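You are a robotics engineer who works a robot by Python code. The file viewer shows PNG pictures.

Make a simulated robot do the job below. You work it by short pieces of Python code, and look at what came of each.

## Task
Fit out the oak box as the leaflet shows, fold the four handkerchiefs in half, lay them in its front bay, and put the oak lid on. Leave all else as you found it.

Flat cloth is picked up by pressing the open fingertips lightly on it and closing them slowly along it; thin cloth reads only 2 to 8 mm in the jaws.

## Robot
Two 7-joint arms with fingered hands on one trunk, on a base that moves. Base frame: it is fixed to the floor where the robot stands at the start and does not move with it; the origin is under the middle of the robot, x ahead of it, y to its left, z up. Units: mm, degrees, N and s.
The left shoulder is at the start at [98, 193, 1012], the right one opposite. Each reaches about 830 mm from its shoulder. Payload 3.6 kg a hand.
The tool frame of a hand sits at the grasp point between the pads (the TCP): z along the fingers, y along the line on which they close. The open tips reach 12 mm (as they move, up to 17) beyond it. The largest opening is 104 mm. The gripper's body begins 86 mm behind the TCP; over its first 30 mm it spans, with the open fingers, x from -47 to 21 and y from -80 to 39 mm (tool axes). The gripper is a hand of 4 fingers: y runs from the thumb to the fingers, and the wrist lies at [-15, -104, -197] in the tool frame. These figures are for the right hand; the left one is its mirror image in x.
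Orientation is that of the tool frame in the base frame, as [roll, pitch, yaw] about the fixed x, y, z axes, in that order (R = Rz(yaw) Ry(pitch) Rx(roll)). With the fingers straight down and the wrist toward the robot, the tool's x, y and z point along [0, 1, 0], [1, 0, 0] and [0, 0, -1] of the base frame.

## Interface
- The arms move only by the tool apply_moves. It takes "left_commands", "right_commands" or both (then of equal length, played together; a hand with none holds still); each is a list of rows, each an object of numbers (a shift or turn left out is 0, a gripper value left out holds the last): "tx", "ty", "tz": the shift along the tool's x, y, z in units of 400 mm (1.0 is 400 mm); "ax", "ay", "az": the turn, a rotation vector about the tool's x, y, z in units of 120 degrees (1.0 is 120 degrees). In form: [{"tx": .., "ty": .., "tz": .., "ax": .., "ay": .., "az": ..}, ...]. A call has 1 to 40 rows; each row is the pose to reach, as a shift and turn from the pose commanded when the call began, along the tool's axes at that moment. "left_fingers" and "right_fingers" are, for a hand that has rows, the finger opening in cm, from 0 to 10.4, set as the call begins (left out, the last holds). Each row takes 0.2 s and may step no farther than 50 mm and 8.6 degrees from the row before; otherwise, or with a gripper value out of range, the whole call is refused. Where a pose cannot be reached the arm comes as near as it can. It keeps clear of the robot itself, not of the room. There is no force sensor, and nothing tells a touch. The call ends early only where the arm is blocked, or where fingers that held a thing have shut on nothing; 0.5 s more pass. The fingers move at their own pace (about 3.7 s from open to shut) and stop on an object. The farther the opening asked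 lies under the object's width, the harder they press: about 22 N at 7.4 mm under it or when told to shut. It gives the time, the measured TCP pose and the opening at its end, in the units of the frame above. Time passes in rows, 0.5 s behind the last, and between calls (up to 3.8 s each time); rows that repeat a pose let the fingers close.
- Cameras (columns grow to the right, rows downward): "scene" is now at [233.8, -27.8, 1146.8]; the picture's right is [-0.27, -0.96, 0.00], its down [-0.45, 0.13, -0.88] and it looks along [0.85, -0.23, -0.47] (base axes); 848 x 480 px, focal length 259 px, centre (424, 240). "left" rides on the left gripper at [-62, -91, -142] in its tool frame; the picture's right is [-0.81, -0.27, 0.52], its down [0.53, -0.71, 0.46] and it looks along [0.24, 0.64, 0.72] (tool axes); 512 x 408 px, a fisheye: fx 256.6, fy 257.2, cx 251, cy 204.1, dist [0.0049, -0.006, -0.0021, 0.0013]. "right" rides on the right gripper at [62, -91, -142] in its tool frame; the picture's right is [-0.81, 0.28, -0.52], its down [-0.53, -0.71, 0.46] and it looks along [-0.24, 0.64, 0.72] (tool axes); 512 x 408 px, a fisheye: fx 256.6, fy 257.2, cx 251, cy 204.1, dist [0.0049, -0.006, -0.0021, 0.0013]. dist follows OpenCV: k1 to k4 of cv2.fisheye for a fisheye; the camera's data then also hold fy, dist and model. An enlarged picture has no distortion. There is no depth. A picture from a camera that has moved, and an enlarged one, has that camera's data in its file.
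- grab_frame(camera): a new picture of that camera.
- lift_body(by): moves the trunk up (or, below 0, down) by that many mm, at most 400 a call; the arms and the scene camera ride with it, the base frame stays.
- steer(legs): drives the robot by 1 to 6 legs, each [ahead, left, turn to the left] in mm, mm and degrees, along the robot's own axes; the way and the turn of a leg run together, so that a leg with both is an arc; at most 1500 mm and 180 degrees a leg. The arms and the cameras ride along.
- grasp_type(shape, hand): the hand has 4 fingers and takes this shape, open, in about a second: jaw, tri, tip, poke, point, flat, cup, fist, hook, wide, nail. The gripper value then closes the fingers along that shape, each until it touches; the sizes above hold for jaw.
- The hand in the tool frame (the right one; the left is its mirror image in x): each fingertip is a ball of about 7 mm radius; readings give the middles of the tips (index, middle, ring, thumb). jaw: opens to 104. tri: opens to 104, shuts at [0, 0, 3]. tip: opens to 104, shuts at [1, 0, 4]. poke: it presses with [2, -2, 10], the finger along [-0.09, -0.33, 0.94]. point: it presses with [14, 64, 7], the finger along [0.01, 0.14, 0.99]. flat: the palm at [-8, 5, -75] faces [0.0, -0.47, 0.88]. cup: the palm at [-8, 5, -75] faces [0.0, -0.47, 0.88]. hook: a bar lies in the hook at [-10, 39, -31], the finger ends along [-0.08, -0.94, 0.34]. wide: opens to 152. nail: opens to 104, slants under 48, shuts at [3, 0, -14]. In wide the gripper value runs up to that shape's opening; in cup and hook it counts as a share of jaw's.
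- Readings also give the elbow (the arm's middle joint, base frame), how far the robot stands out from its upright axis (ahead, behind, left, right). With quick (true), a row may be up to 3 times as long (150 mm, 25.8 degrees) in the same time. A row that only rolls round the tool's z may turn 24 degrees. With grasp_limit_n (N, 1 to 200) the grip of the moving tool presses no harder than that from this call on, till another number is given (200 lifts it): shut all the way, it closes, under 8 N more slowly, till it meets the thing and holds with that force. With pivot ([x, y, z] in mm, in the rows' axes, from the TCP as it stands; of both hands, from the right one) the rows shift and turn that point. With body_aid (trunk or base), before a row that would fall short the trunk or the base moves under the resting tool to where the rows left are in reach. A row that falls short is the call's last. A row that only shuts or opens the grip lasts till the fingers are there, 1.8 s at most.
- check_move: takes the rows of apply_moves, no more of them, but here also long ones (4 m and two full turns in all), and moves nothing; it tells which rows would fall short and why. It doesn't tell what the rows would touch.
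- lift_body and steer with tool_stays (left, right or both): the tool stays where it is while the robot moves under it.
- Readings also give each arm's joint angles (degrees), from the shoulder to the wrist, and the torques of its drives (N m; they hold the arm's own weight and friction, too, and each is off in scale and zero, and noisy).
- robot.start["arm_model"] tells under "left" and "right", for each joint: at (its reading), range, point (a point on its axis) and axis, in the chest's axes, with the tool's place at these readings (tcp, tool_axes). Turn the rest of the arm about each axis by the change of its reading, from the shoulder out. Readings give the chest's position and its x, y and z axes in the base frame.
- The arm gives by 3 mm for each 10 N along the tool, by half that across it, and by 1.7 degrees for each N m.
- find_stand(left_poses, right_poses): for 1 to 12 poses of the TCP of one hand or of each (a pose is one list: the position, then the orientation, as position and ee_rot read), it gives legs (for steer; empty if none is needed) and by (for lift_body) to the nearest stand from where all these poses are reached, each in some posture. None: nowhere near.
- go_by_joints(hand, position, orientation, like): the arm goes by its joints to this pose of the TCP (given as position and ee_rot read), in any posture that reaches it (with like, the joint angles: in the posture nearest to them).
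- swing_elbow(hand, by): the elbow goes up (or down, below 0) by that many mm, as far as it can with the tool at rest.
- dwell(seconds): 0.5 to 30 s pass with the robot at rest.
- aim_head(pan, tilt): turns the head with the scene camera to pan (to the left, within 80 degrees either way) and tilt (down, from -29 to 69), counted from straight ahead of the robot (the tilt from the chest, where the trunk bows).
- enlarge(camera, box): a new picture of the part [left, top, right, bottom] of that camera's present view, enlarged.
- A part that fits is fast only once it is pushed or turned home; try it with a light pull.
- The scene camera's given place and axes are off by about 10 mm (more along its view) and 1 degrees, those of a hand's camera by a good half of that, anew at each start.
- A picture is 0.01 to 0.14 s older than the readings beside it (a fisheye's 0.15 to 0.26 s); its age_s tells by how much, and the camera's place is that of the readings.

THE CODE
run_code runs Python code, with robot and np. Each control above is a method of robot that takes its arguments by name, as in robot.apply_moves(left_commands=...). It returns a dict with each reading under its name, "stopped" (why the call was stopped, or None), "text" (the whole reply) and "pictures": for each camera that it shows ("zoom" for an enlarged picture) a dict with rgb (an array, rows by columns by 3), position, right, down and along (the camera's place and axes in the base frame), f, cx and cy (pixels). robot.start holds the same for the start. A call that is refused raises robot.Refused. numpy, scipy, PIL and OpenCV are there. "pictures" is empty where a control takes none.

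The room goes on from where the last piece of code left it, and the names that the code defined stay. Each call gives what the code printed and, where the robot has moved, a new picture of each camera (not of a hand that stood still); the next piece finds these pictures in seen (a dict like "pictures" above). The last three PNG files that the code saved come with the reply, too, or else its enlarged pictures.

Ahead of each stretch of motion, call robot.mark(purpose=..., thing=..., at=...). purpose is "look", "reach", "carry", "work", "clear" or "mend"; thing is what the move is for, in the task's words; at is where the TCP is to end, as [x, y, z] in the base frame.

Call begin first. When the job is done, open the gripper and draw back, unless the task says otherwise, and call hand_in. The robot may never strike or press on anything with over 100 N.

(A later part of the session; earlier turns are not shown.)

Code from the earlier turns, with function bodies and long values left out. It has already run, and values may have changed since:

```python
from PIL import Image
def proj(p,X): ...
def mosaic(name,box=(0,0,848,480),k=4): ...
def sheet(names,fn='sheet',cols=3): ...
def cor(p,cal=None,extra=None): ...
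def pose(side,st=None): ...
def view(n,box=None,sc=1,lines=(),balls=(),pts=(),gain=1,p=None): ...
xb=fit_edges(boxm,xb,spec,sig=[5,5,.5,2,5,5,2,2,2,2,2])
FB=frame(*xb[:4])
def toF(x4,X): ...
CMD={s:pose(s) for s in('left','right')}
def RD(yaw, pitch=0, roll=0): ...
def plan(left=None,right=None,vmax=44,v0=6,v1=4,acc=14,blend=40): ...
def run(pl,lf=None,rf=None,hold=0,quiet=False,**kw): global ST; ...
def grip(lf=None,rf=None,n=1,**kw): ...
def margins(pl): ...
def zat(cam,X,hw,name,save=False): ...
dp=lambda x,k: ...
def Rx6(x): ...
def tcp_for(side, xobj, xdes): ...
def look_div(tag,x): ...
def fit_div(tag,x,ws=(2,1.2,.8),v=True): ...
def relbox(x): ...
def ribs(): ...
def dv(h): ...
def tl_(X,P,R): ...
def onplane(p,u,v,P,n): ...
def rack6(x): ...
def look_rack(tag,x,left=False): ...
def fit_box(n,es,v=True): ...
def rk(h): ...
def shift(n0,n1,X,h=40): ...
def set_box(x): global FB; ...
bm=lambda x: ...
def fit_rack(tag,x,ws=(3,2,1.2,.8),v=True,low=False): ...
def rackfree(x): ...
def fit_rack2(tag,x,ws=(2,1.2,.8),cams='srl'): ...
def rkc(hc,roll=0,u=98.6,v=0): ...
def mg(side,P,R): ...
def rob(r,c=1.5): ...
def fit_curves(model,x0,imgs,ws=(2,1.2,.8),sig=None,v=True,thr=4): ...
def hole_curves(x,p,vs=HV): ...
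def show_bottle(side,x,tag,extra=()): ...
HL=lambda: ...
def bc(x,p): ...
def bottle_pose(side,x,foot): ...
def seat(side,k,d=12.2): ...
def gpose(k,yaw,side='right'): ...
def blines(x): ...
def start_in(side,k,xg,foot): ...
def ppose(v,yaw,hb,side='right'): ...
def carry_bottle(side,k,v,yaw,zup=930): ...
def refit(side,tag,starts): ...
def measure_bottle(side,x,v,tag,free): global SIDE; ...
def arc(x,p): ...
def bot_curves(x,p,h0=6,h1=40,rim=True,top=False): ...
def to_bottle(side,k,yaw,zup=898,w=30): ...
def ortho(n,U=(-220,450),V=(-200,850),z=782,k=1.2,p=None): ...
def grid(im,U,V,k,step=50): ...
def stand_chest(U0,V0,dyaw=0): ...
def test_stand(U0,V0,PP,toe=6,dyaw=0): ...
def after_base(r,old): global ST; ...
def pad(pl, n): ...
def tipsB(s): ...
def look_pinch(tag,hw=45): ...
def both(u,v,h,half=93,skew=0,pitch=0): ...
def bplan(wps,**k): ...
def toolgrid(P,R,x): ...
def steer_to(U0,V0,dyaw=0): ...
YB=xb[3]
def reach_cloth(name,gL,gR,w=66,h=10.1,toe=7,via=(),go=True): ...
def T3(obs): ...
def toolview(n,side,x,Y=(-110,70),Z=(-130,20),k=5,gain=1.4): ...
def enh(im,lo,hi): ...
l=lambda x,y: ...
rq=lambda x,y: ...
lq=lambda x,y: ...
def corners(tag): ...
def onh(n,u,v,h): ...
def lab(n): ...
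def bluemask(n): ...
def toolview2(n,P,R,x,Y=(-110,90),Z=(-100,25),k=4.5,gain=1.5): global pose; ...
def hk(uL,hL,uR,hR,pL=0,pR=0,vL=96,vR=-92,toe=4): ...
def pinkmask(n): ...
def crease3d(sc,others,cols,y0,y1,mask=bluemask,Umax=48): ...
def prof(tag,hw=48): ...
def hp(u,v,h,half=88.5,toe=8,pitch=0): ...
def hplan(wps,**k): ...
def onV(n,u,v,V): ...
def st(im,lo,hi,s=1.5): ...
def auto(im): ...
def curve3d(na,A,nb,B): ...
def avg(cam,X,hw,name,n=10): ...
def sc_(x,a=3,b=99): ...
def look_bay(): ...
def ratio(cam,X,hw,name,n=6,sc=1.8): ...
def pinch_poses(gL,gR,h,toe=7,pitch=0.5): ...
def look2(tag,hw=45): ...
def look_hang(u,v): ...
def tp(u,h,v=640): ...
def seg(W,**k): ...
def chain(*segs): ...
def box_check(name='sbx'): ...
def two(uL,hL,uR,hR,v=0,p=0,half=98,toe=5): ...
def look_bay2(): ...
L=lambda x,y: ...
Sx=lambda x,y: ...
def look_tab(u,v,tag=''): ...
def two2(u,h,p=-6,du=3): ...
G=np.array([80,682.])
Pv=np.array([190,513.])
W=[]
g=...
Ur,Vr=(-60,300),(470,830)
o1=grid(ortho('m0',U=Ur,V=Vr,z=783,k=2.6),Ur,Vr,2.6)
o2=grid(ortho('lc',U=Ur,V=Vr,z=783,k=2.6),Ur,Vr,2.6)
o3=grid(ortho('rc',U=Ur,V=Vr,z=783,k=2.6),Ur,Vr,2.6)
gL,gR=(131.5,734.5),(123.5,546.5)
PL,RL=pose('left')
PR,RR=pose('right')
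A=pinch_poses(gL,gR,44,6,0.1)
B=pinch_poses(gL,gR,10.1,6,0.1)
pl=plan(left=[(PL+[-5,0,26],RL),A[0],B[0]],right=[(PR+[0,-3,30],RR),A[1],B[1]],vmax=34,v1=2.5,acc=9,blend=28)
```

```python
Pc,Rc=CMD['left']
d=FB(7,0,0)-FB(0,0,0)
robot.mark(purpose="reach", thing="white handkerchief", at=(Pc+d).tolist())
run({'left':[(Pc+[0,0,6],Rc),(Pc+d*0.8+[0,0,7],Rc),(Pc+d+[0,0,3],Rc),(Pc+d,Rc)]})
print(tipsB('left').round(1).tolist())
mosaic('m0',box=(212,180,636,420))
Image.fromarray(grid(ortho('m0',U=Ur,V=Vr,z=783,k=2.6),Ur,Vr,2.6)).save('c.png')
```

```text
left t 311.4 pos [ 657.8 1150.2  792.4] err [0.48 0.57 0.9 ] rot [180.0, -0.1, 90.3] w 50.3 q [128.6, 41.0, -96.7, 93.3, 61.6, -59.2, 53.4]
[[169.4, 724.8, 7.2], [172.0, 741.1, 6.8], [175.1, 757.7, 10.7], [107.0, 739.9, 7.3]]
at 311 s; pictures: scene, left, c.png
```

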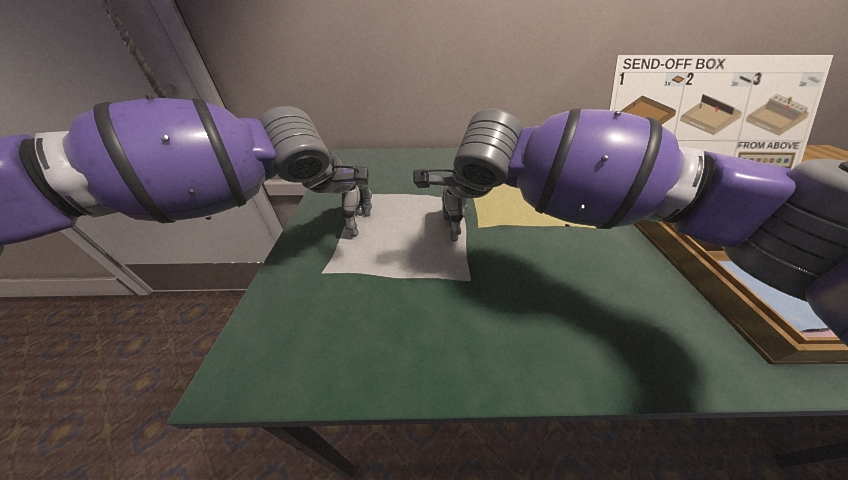

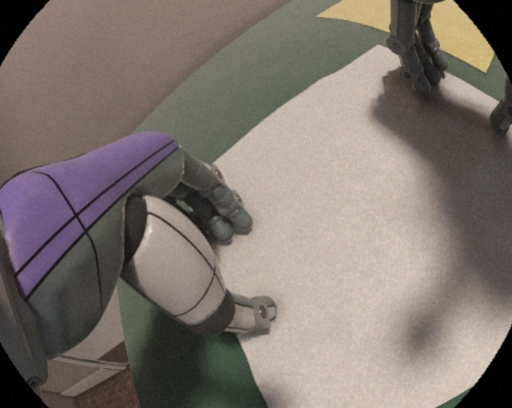

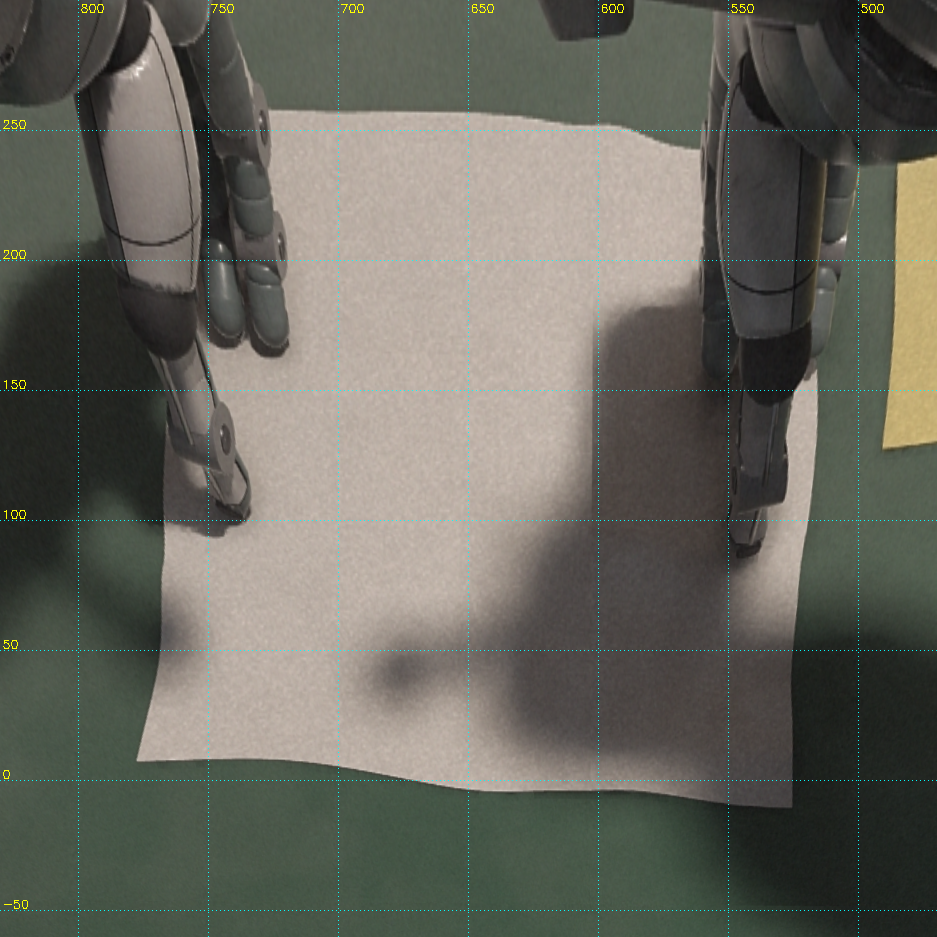

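```python
robot.mark(purpose="work", thing="white handkerchief", at=CMD['right'][0].tolist())
grip(22,22,n=1,grasp_limit_n=6)
for s in('left','right'):print(tipsB(s).round(1).tolist())
prof('w1')
mosaic('m0',box=(212,180,636,420))
Image.fromarray(grid(ortho('m0',U=Ur,V=Vr,z=783,k=2.6),Ur,Vr,2.6)).save('c.png')
```

```text
left t 312.6 pos [ 658.  1150.1  791.4] err [ 0.68  0.47 -0.1 ] rot [-179.9, -0.1, 90.3] w 26.5 q [128.5, 41.0, -96.7, 93.3, 61.6, -59.2, 53.3]
right t 312.6 pos [671.8 961.  791.5] err [ 0.57 -0.54  0.  ] rot [-179.8, 0.2, 102.2] w 20.4 q [121.0, 29.2, -86.3, 93.5, -128.2, 73.9, -115.1]
[[155.1, 726.4, 6.5], [160.3, 742.3, 6.8], [158.5, 760.5, 10.5], [125.8, 737.2, 9.0]]
[[138.9, 552.9, 6.6], [141.8, 535.7, 6.7], [140.0, 519.5, 9.5], [111.1, 545.8, 7.9]]
at 314 s; pictures: scene, right, left, a.png, c.png
```

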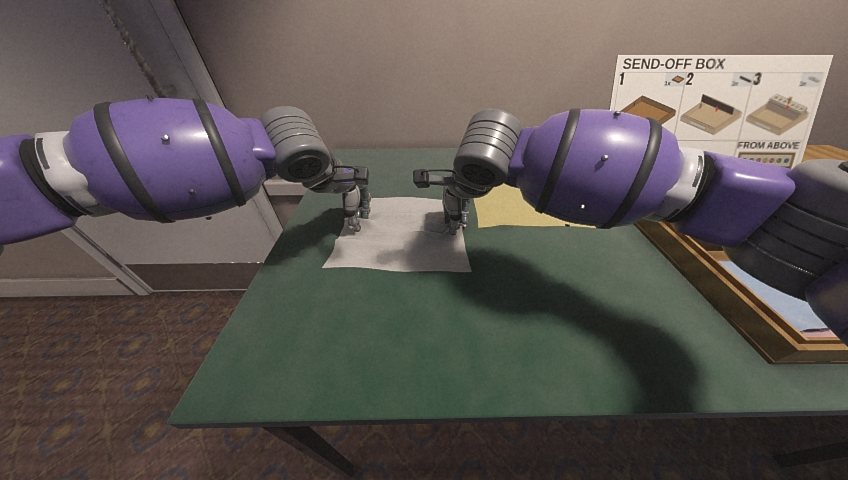

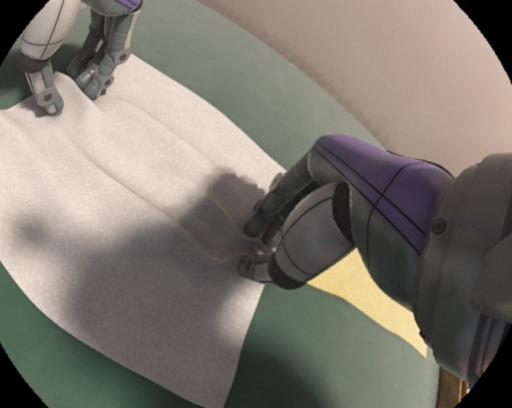

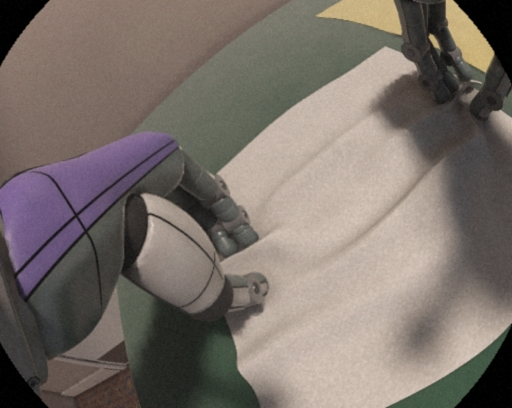

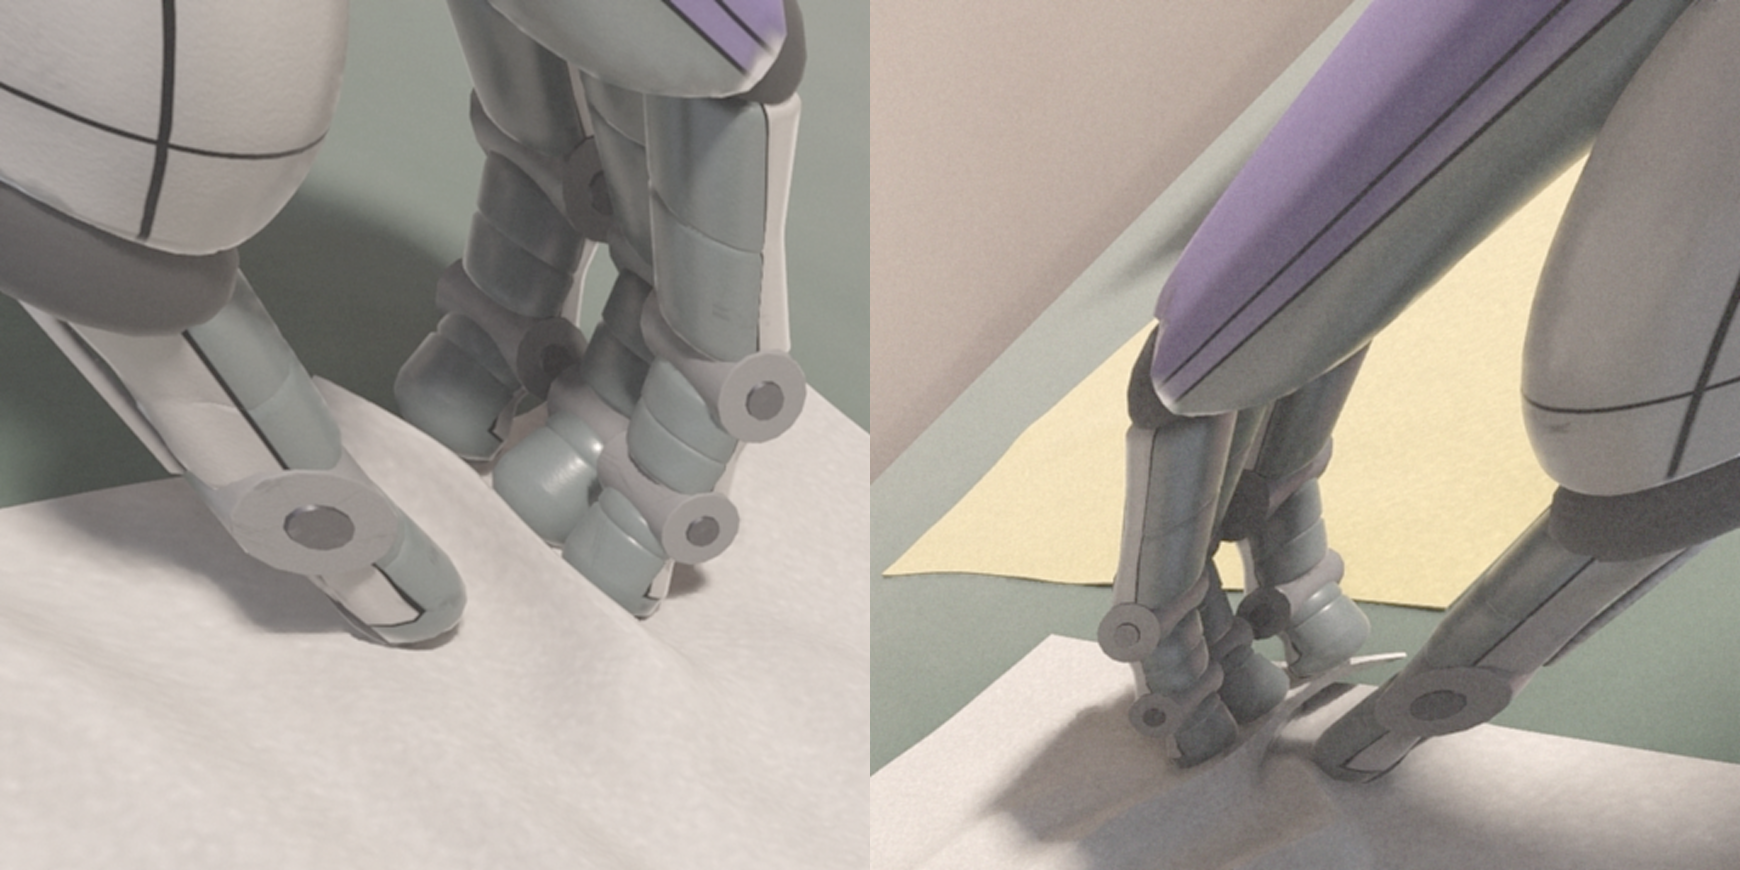

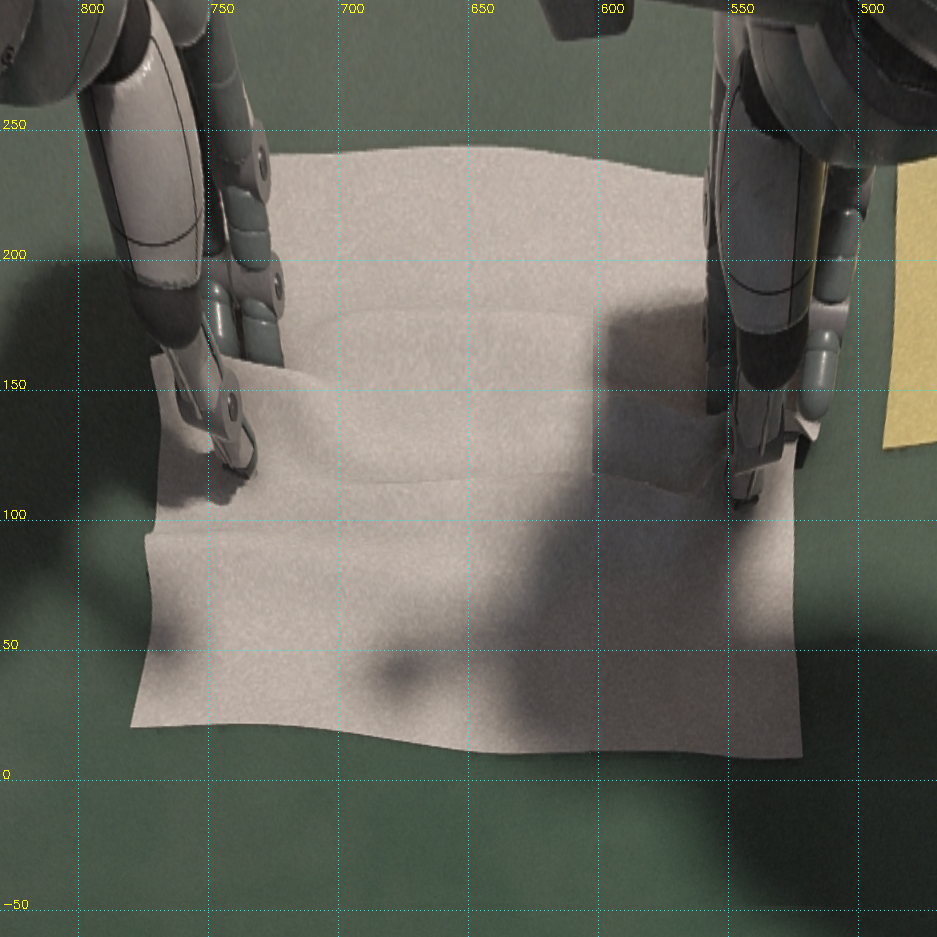

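```python
grip(0,0,n=1,grasp_limit_n=6)
for s in('left','right'):print(tipsB(s).round(1).tolist())
prof('w2')
mosaic('m0',box=(212,180,636,420))
Image.fromarray(grid(ortho('m0',U=Ur,V=Vr,z=783,k=2.6),Ur,Vr,2.6)).save('c.png')
```

```text
left t 315.1 pos [ 658.5 1150.   793.4] err [1.18 0.37 1.9 ] rot [180.0, -0.1, 90.3] w 0.0 q [128.7, 40.9, -96.6, 93.2, 61.8, -59.3, 53.2]
right t 315.1 pos [671.7 961.2 791.4] err [ 0.47 -0.34 -0.1 ] rot [-179.8, 0.2, 102.3] w 9.9 q [121.0, 29.2, -86.3, 93.5, -128.2, 73.9, -115.0]
[[143.3, 728.1, 6.9], [144.5, 745.2, 6.8], [143.8, 762.5, 11.6], [130.9, 735.5, 7.7]]
[[132.2, 552.4, 7.3], [133.5, 535.5, 6.8], [131.4, 520.1, 9.6], [117.7, 546.3, 8.9]]
at 315 s; pictures: scene, right, left, a.png, c.png
```

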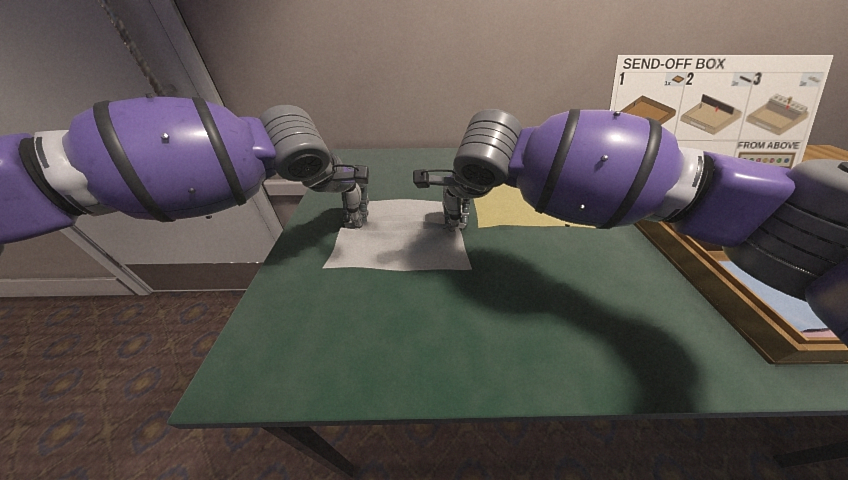

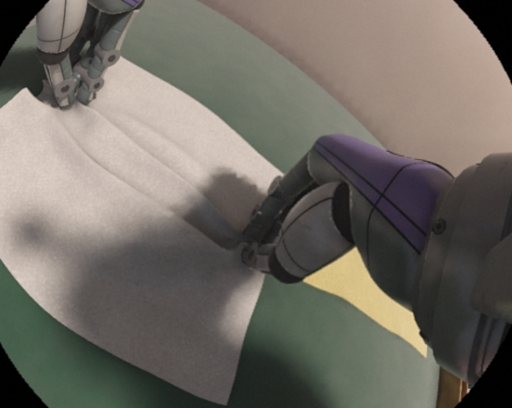

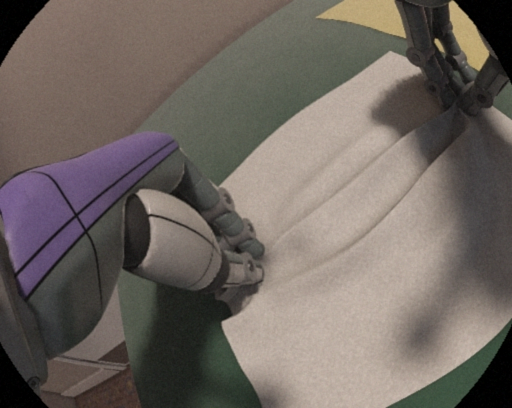

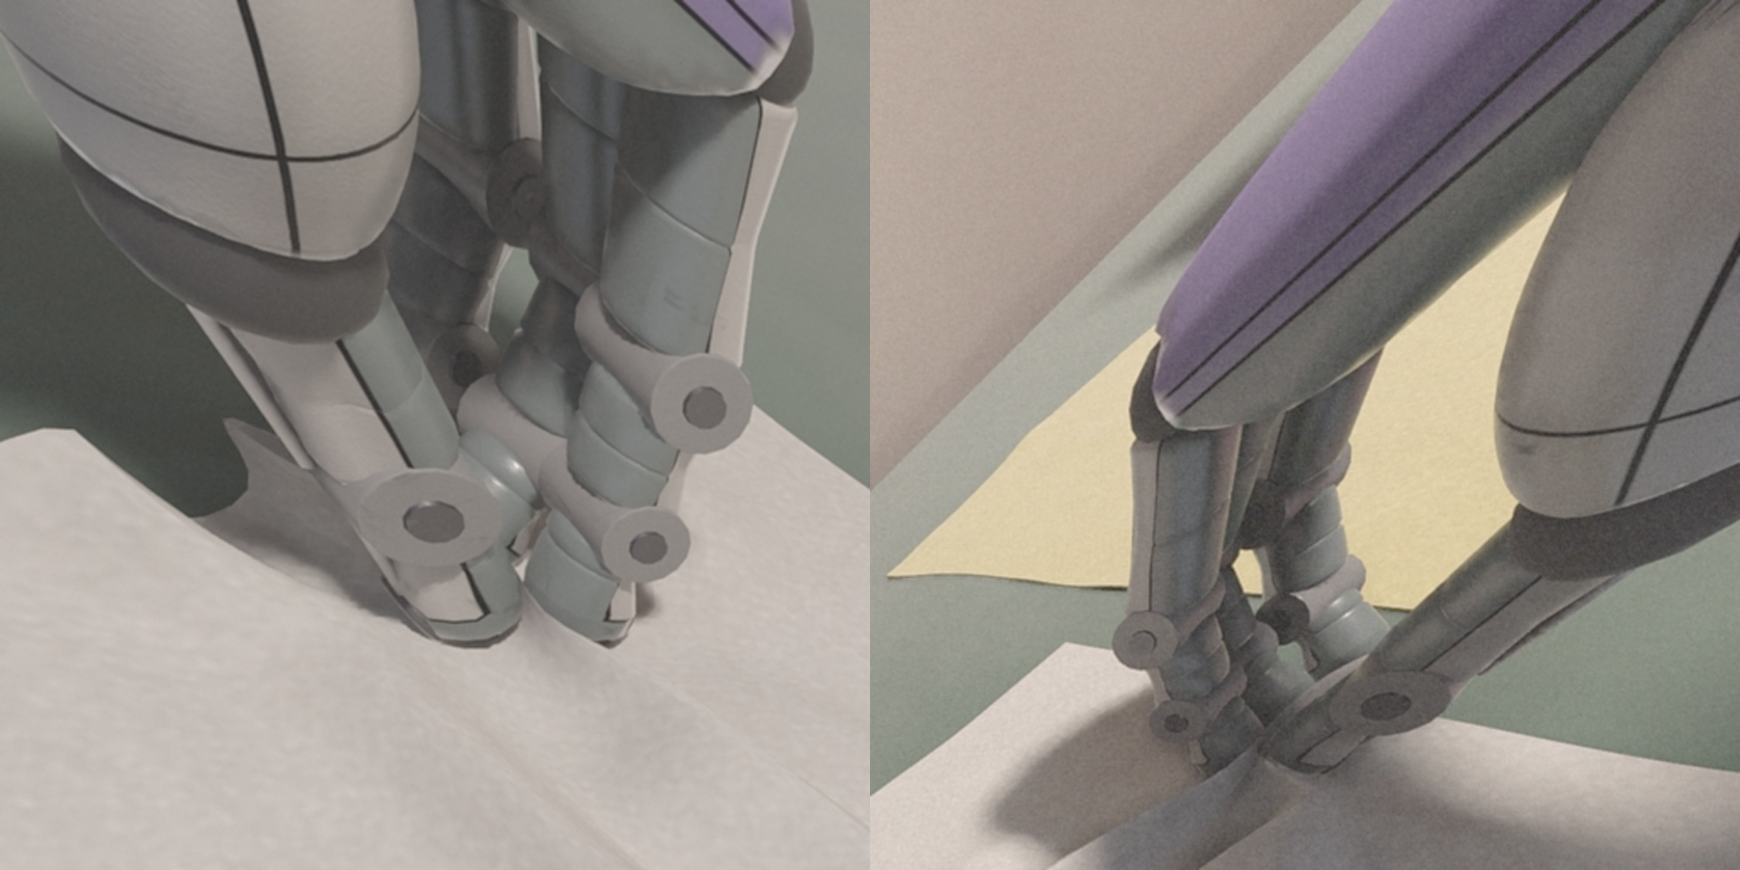

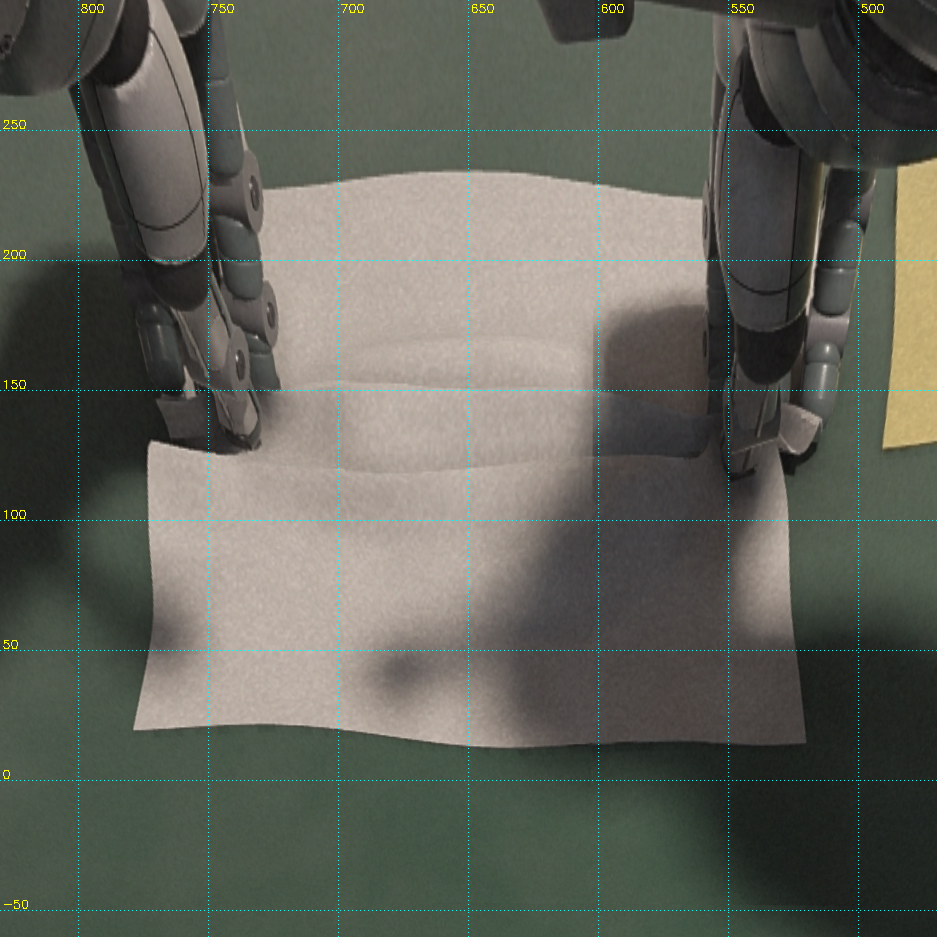

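```python
(PL,RL),(PR,RR)=CMD['left'],CMD['right']
E=hp(95,640.5,214,half=94.3,toe=6)
pl=plan(left=[(PL+[0,0,60],RL),(FB(128,734.6,130),E[0][1]),E[0]],right=[(PR+[0,0,60],RR),(FB(120,546.4,130),E[1][1]),E[1]],vmax=20,v0=3,v1=4,acc=3.5,blend=30);margins(pl)
robot.mark(purpose="carry", thing="white handkerchief", at=E[1][0].tolist())
run(pl)
look_hang(95,640)
```

```text
left [41, 40, 39, 38, 36, 35, 33, 31, 29, 27, 26, 24, 23, 22, 22, 21] [149.  42. -87.  96.  80. -81.  50.]
right [36, 37, 38, 38, 37, 36, 35, 34, 32, 30, 29, 28, 27, 26, 25, 25] [ 140.   28.  -75.   92. -109.   90. -125.]
left t 318.8 pos [ 615.4 1143.6  994.6] err [ 1.11  0.32 -0.8 ] rot [-180.0, -0.1, 92.6] w 0.0 q [149.8, 41.7, -88.5, 95.6, 80.7, -80.2, 49.3]
right t 318.8 pos [643.7 957.2 994.9] err [ 0.59  0.31 -0.5 ] rot [-179.8, 0.1, 104.8] w 9.5 q [140.8, 27.9, -75.7, 91.4, -108.5, 90.2, -124.7]
at 320 s; pictures: scene, right, left, a.png, b.png
```

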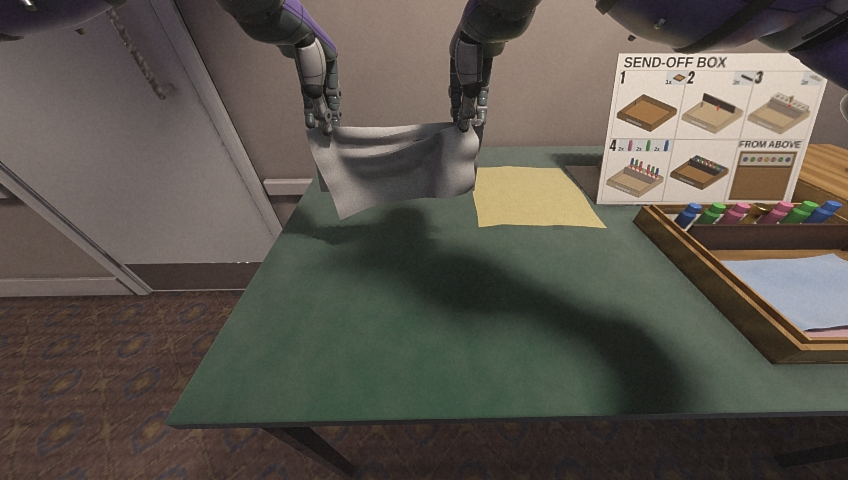

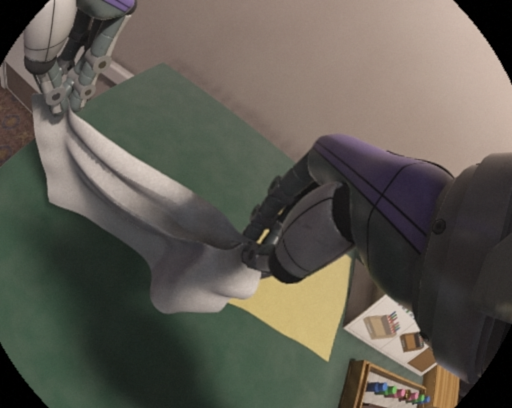

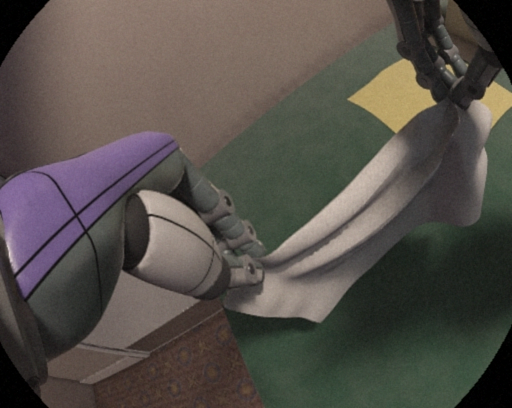

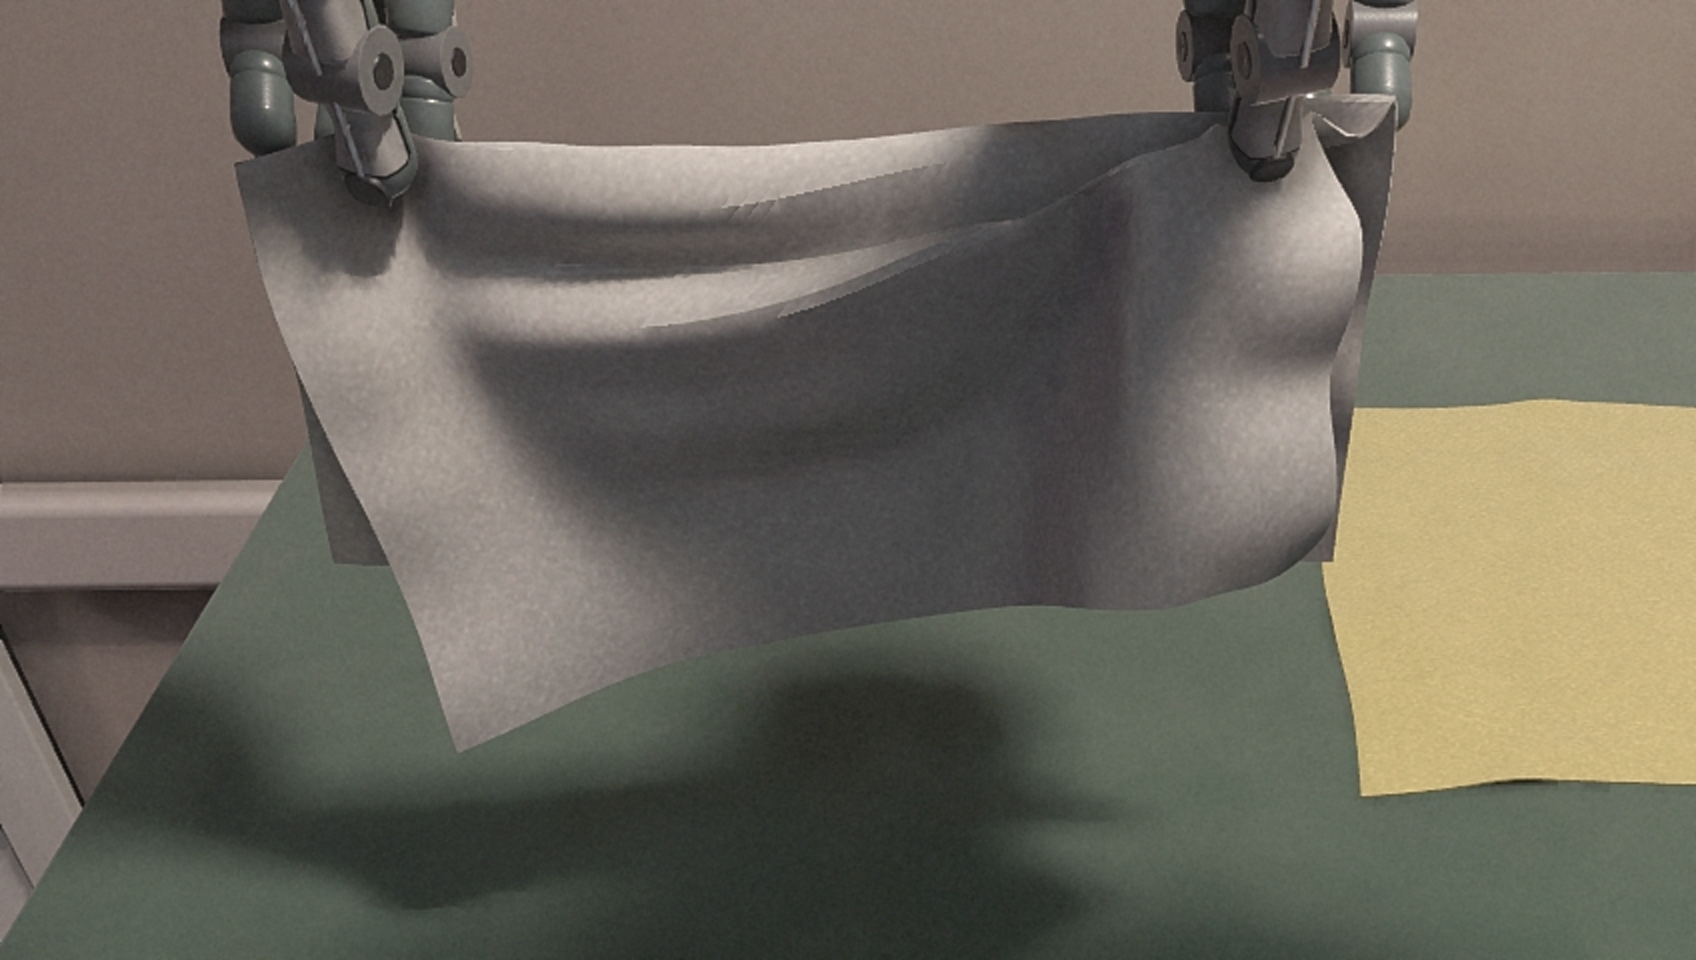

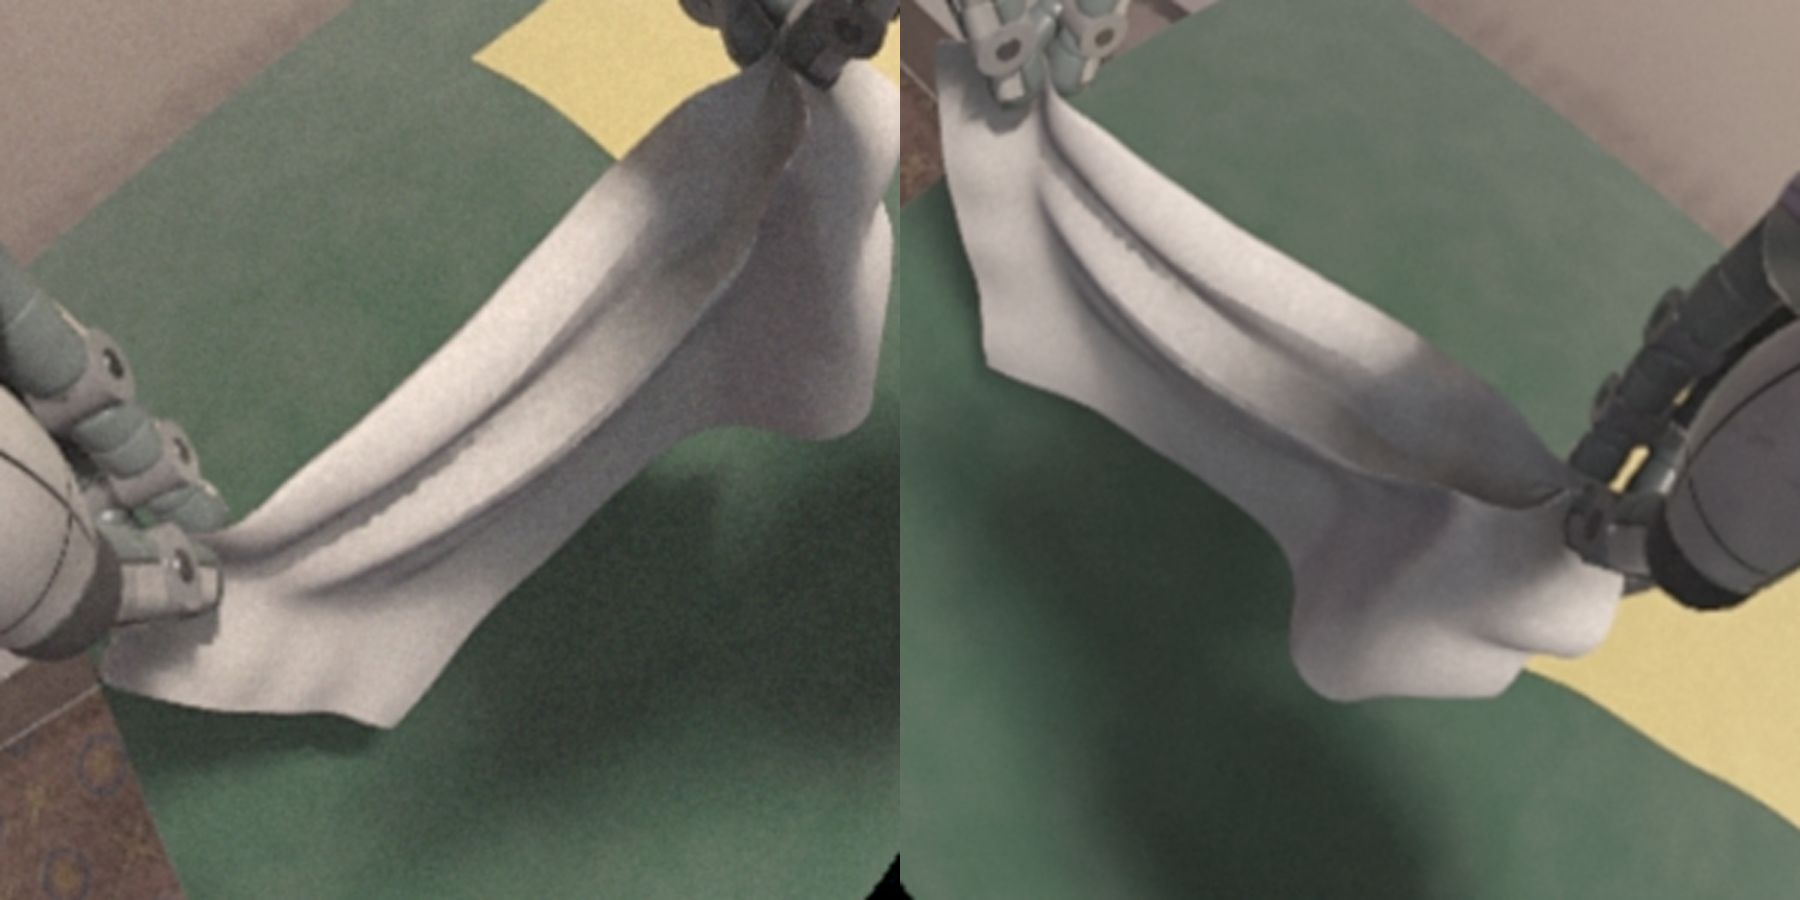

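```python
print('NL',T3([('sbh',458/2,751/2),('lbh',190+390/3,80+728/3),('rbh',20+90/3,80+368/3)]))
def onU(n,u,v,U):
    a=np.array(onh(n,u,v,0.));b=np.array(onh(n,u,v,200.))
    t=(U-a[0])/(b[0]-a[0]);return (a+t*(b-a)).round(1)
for nm,(u,v) in dict(FL=(333,563),FR=(1333,561),topL=(236,163),topR=(1395,98),topmid=(760,146),nearmid=(900,617),nearR=(1170,608)).items():
    print(nm,[onU('sbh',u/2,v/2,U).tolist() for U in (80,95,110)])
P,R=pose('right');zat('scene',P+[0,-10,-20],45,'z1');zat('scene',P+[0,-10,-90],45,'z2');zat('left',P+[0,0,-40],70,'z3');zat('right',P+[0,0,-60],70,'z4')
sheet([view(n,gain=1.4) for n in('z1','z2','z3','z4')],cols=2,fn='a')
```

```text
NL (array([ 69.8, 745. ,  65.6]), [0.4, 0.7, 1.1])
FL [[80.0, 767.2, 116.6], [95.0, 774.0, 107.5], [110.0, 780.8, 98.4]]
FR [[80.0, 521.2, 115.4], [95.0, 517.8, 106.3], [110.0, 514.4, 97.2]]
topL [[80.0, 761.6, 212.2], [95.0, 768.2, 207.1], [110.0, 774.8, 202.0]]
topR [[80.0, 522.2, 223.8], [95.0, 518.9, 219.1], [110.0, 515.5, 214.5]]
topmid [[80.0, 652.4, 215.0], [95.0, 654.4, 210.0], [110.0, 656.4, 205.0]]
nearmid [[80.0, 628.6, 99.9], [95.0, 629.6, 90.1], [110.0, 630.7, 80.4]]
nearR [[80.0, 560.5, 102.1], [95.0, 558.8, 92.4], [110.0, 557.0, 82.7]]
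at 320 s; pictures: a.png
```

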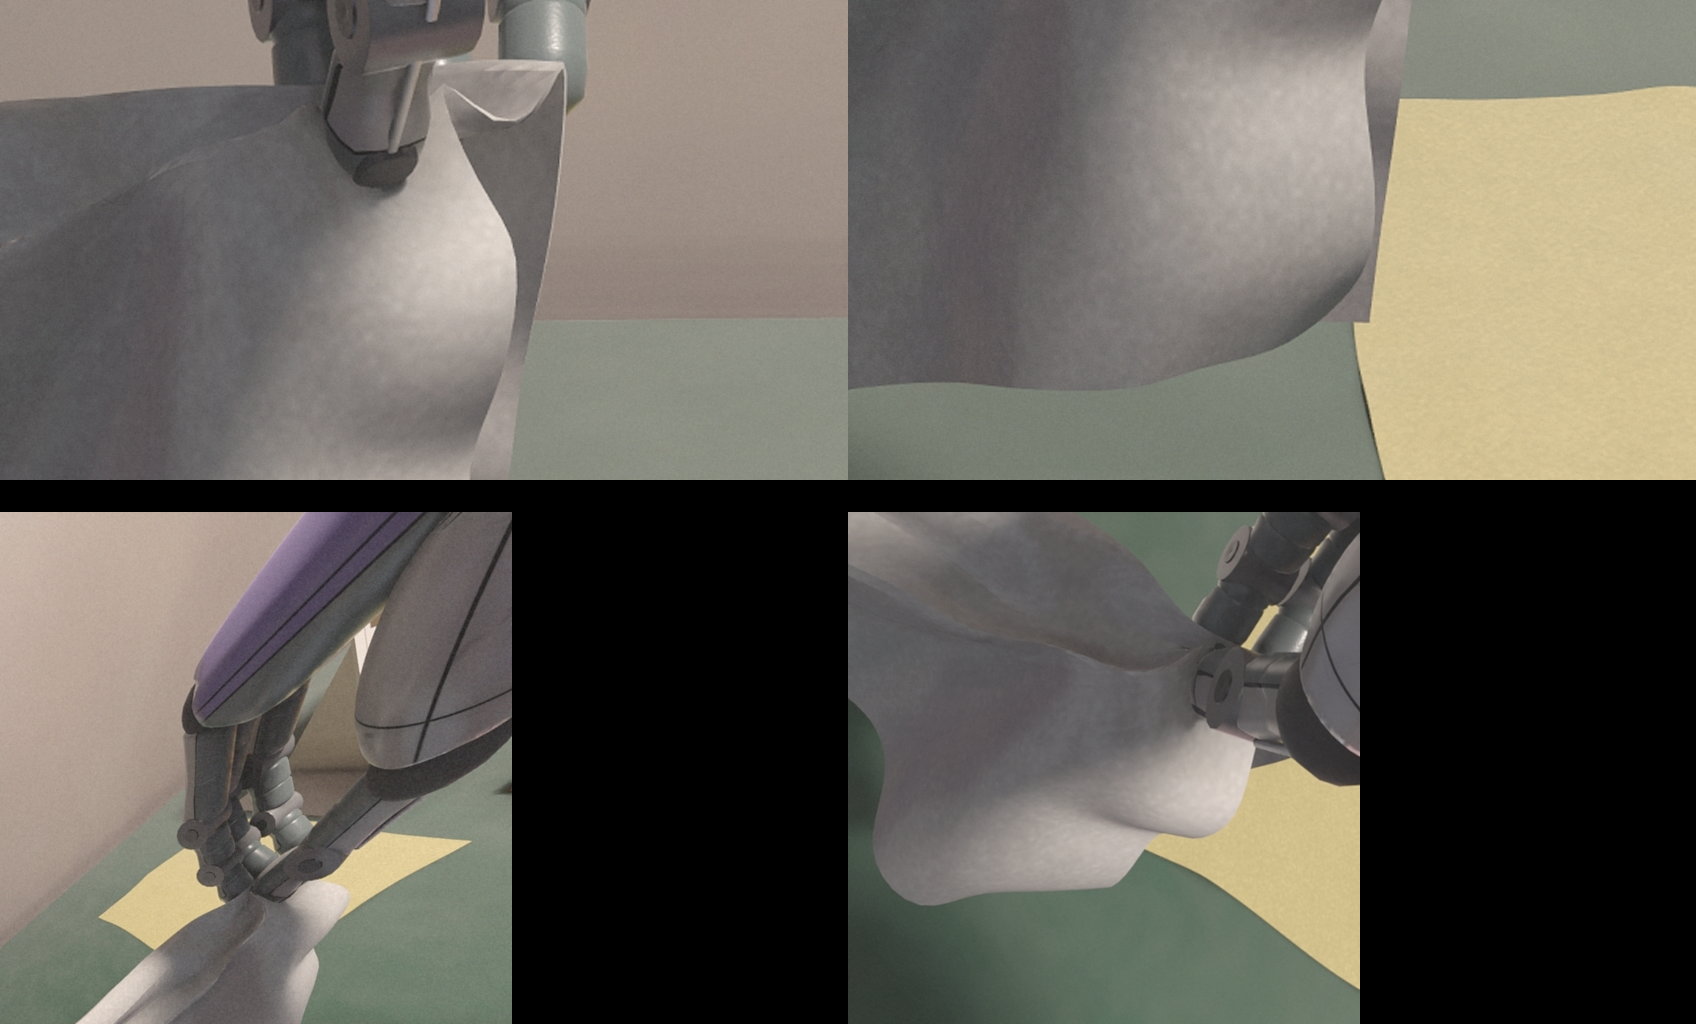

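```python
hemS=np.array([(458,751),(530,718),(600,687),(680,662),(780,640),(900,617),(1000,606),(1060,605),(1120,610),(1170,608),(1220,597),(1270,580),(1305,558),(1328,525)])/2
hemR=np.array([(90,368),(180,404),(250,450),(320,494),(370,530),(392,570),(394,620),(392,655),(410,688),(445,701),(520,696),(598,694)])/3+[20,80]
hemL=np.array([(390,728),(440,670),(495,605),(560,550),(620,495),(680,442),(720,426),(770,432),(820,440),(860,428),(872,395)])/3+[190,80]
def match(nA,ptsA,nB,curveB):
    cb=np.concatenate([np.linspace(a,b,30) for a,b in zip(curveB[:-1],curveB[1:])]);out=[]
    for u,v in ptsA:
        a=np.array(onh(nA,u,v,40.));b=np.array(onh(nA,u,v,160.))
        X=np.linspace(a,b,241);q=proj(cor(nB),FB(X))
        d=np.linalg.norm(q[:,None]-cb[None],axis=2).min(1);i=d.argmin();out.append([*X[i].round(),d[i].round(1)])
    return np.array(out)
print(match('rbh',hemR,'sbh',hemS));print(match('lbh',hemL,'sbh',hemS))
```

```text
[[ 69.  743.   68.    0.2]
 [ 79.  698.   82.    0.5]
 [ 81.  664.   92.    0.6]
 [ 83.  633.   98.    0.3]
 [ 82.  611.  100.    0.1]
 [ 73.  597.  108.    0.1]
 [ 56.  588.  118.    0.2]
 [ 45.  583.  125.    0.3]
 [ 39.  574.  128.    0.4]
 [ 41.  563.  128.    0.4]
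 [ 57.  543.  124.    0.5]
 [ 68.  523.  133.    7.7]]
[[ 70.  746.   66.    1. ]
 [ 76.  718.   76.    0.5]
 [ 82.  689.   84.    0.2]
 [ 81.  661.   92.    0.5]
 [ 81.  635.   98.    0.3]
 [ 81.  609.  102.    0.2]
 [ 74.  597.  107.    0.3]
 [ 59.  590.  116.    0.3]
 [ 45.  583.  125.    0.5]
 [ 38.  573.  129.    0.4]
 [ 42.  562.  128.    0.1]]
at 320 s; pictures: none, as the robot has not moved
```

```python
P,R=pose('right')
avg('right',P+[-25,-10,-55],55,'z4',n=5);avg('left',P+[-25,-10,-55],70,'z3',n=5);avg('scene',P+[-25,-10,-50],75,'z1',n=5)
sheet([view('z4',gain=1.5,sc=1.8),view('z3',gain=1.5,sc=1.8)],cols=2,fn='a')
Image.fromarray(view('z1',gain=1.6,sc=2)).save('b.png')
```

```text
at 320 s; pictures: a.png, b.png
```

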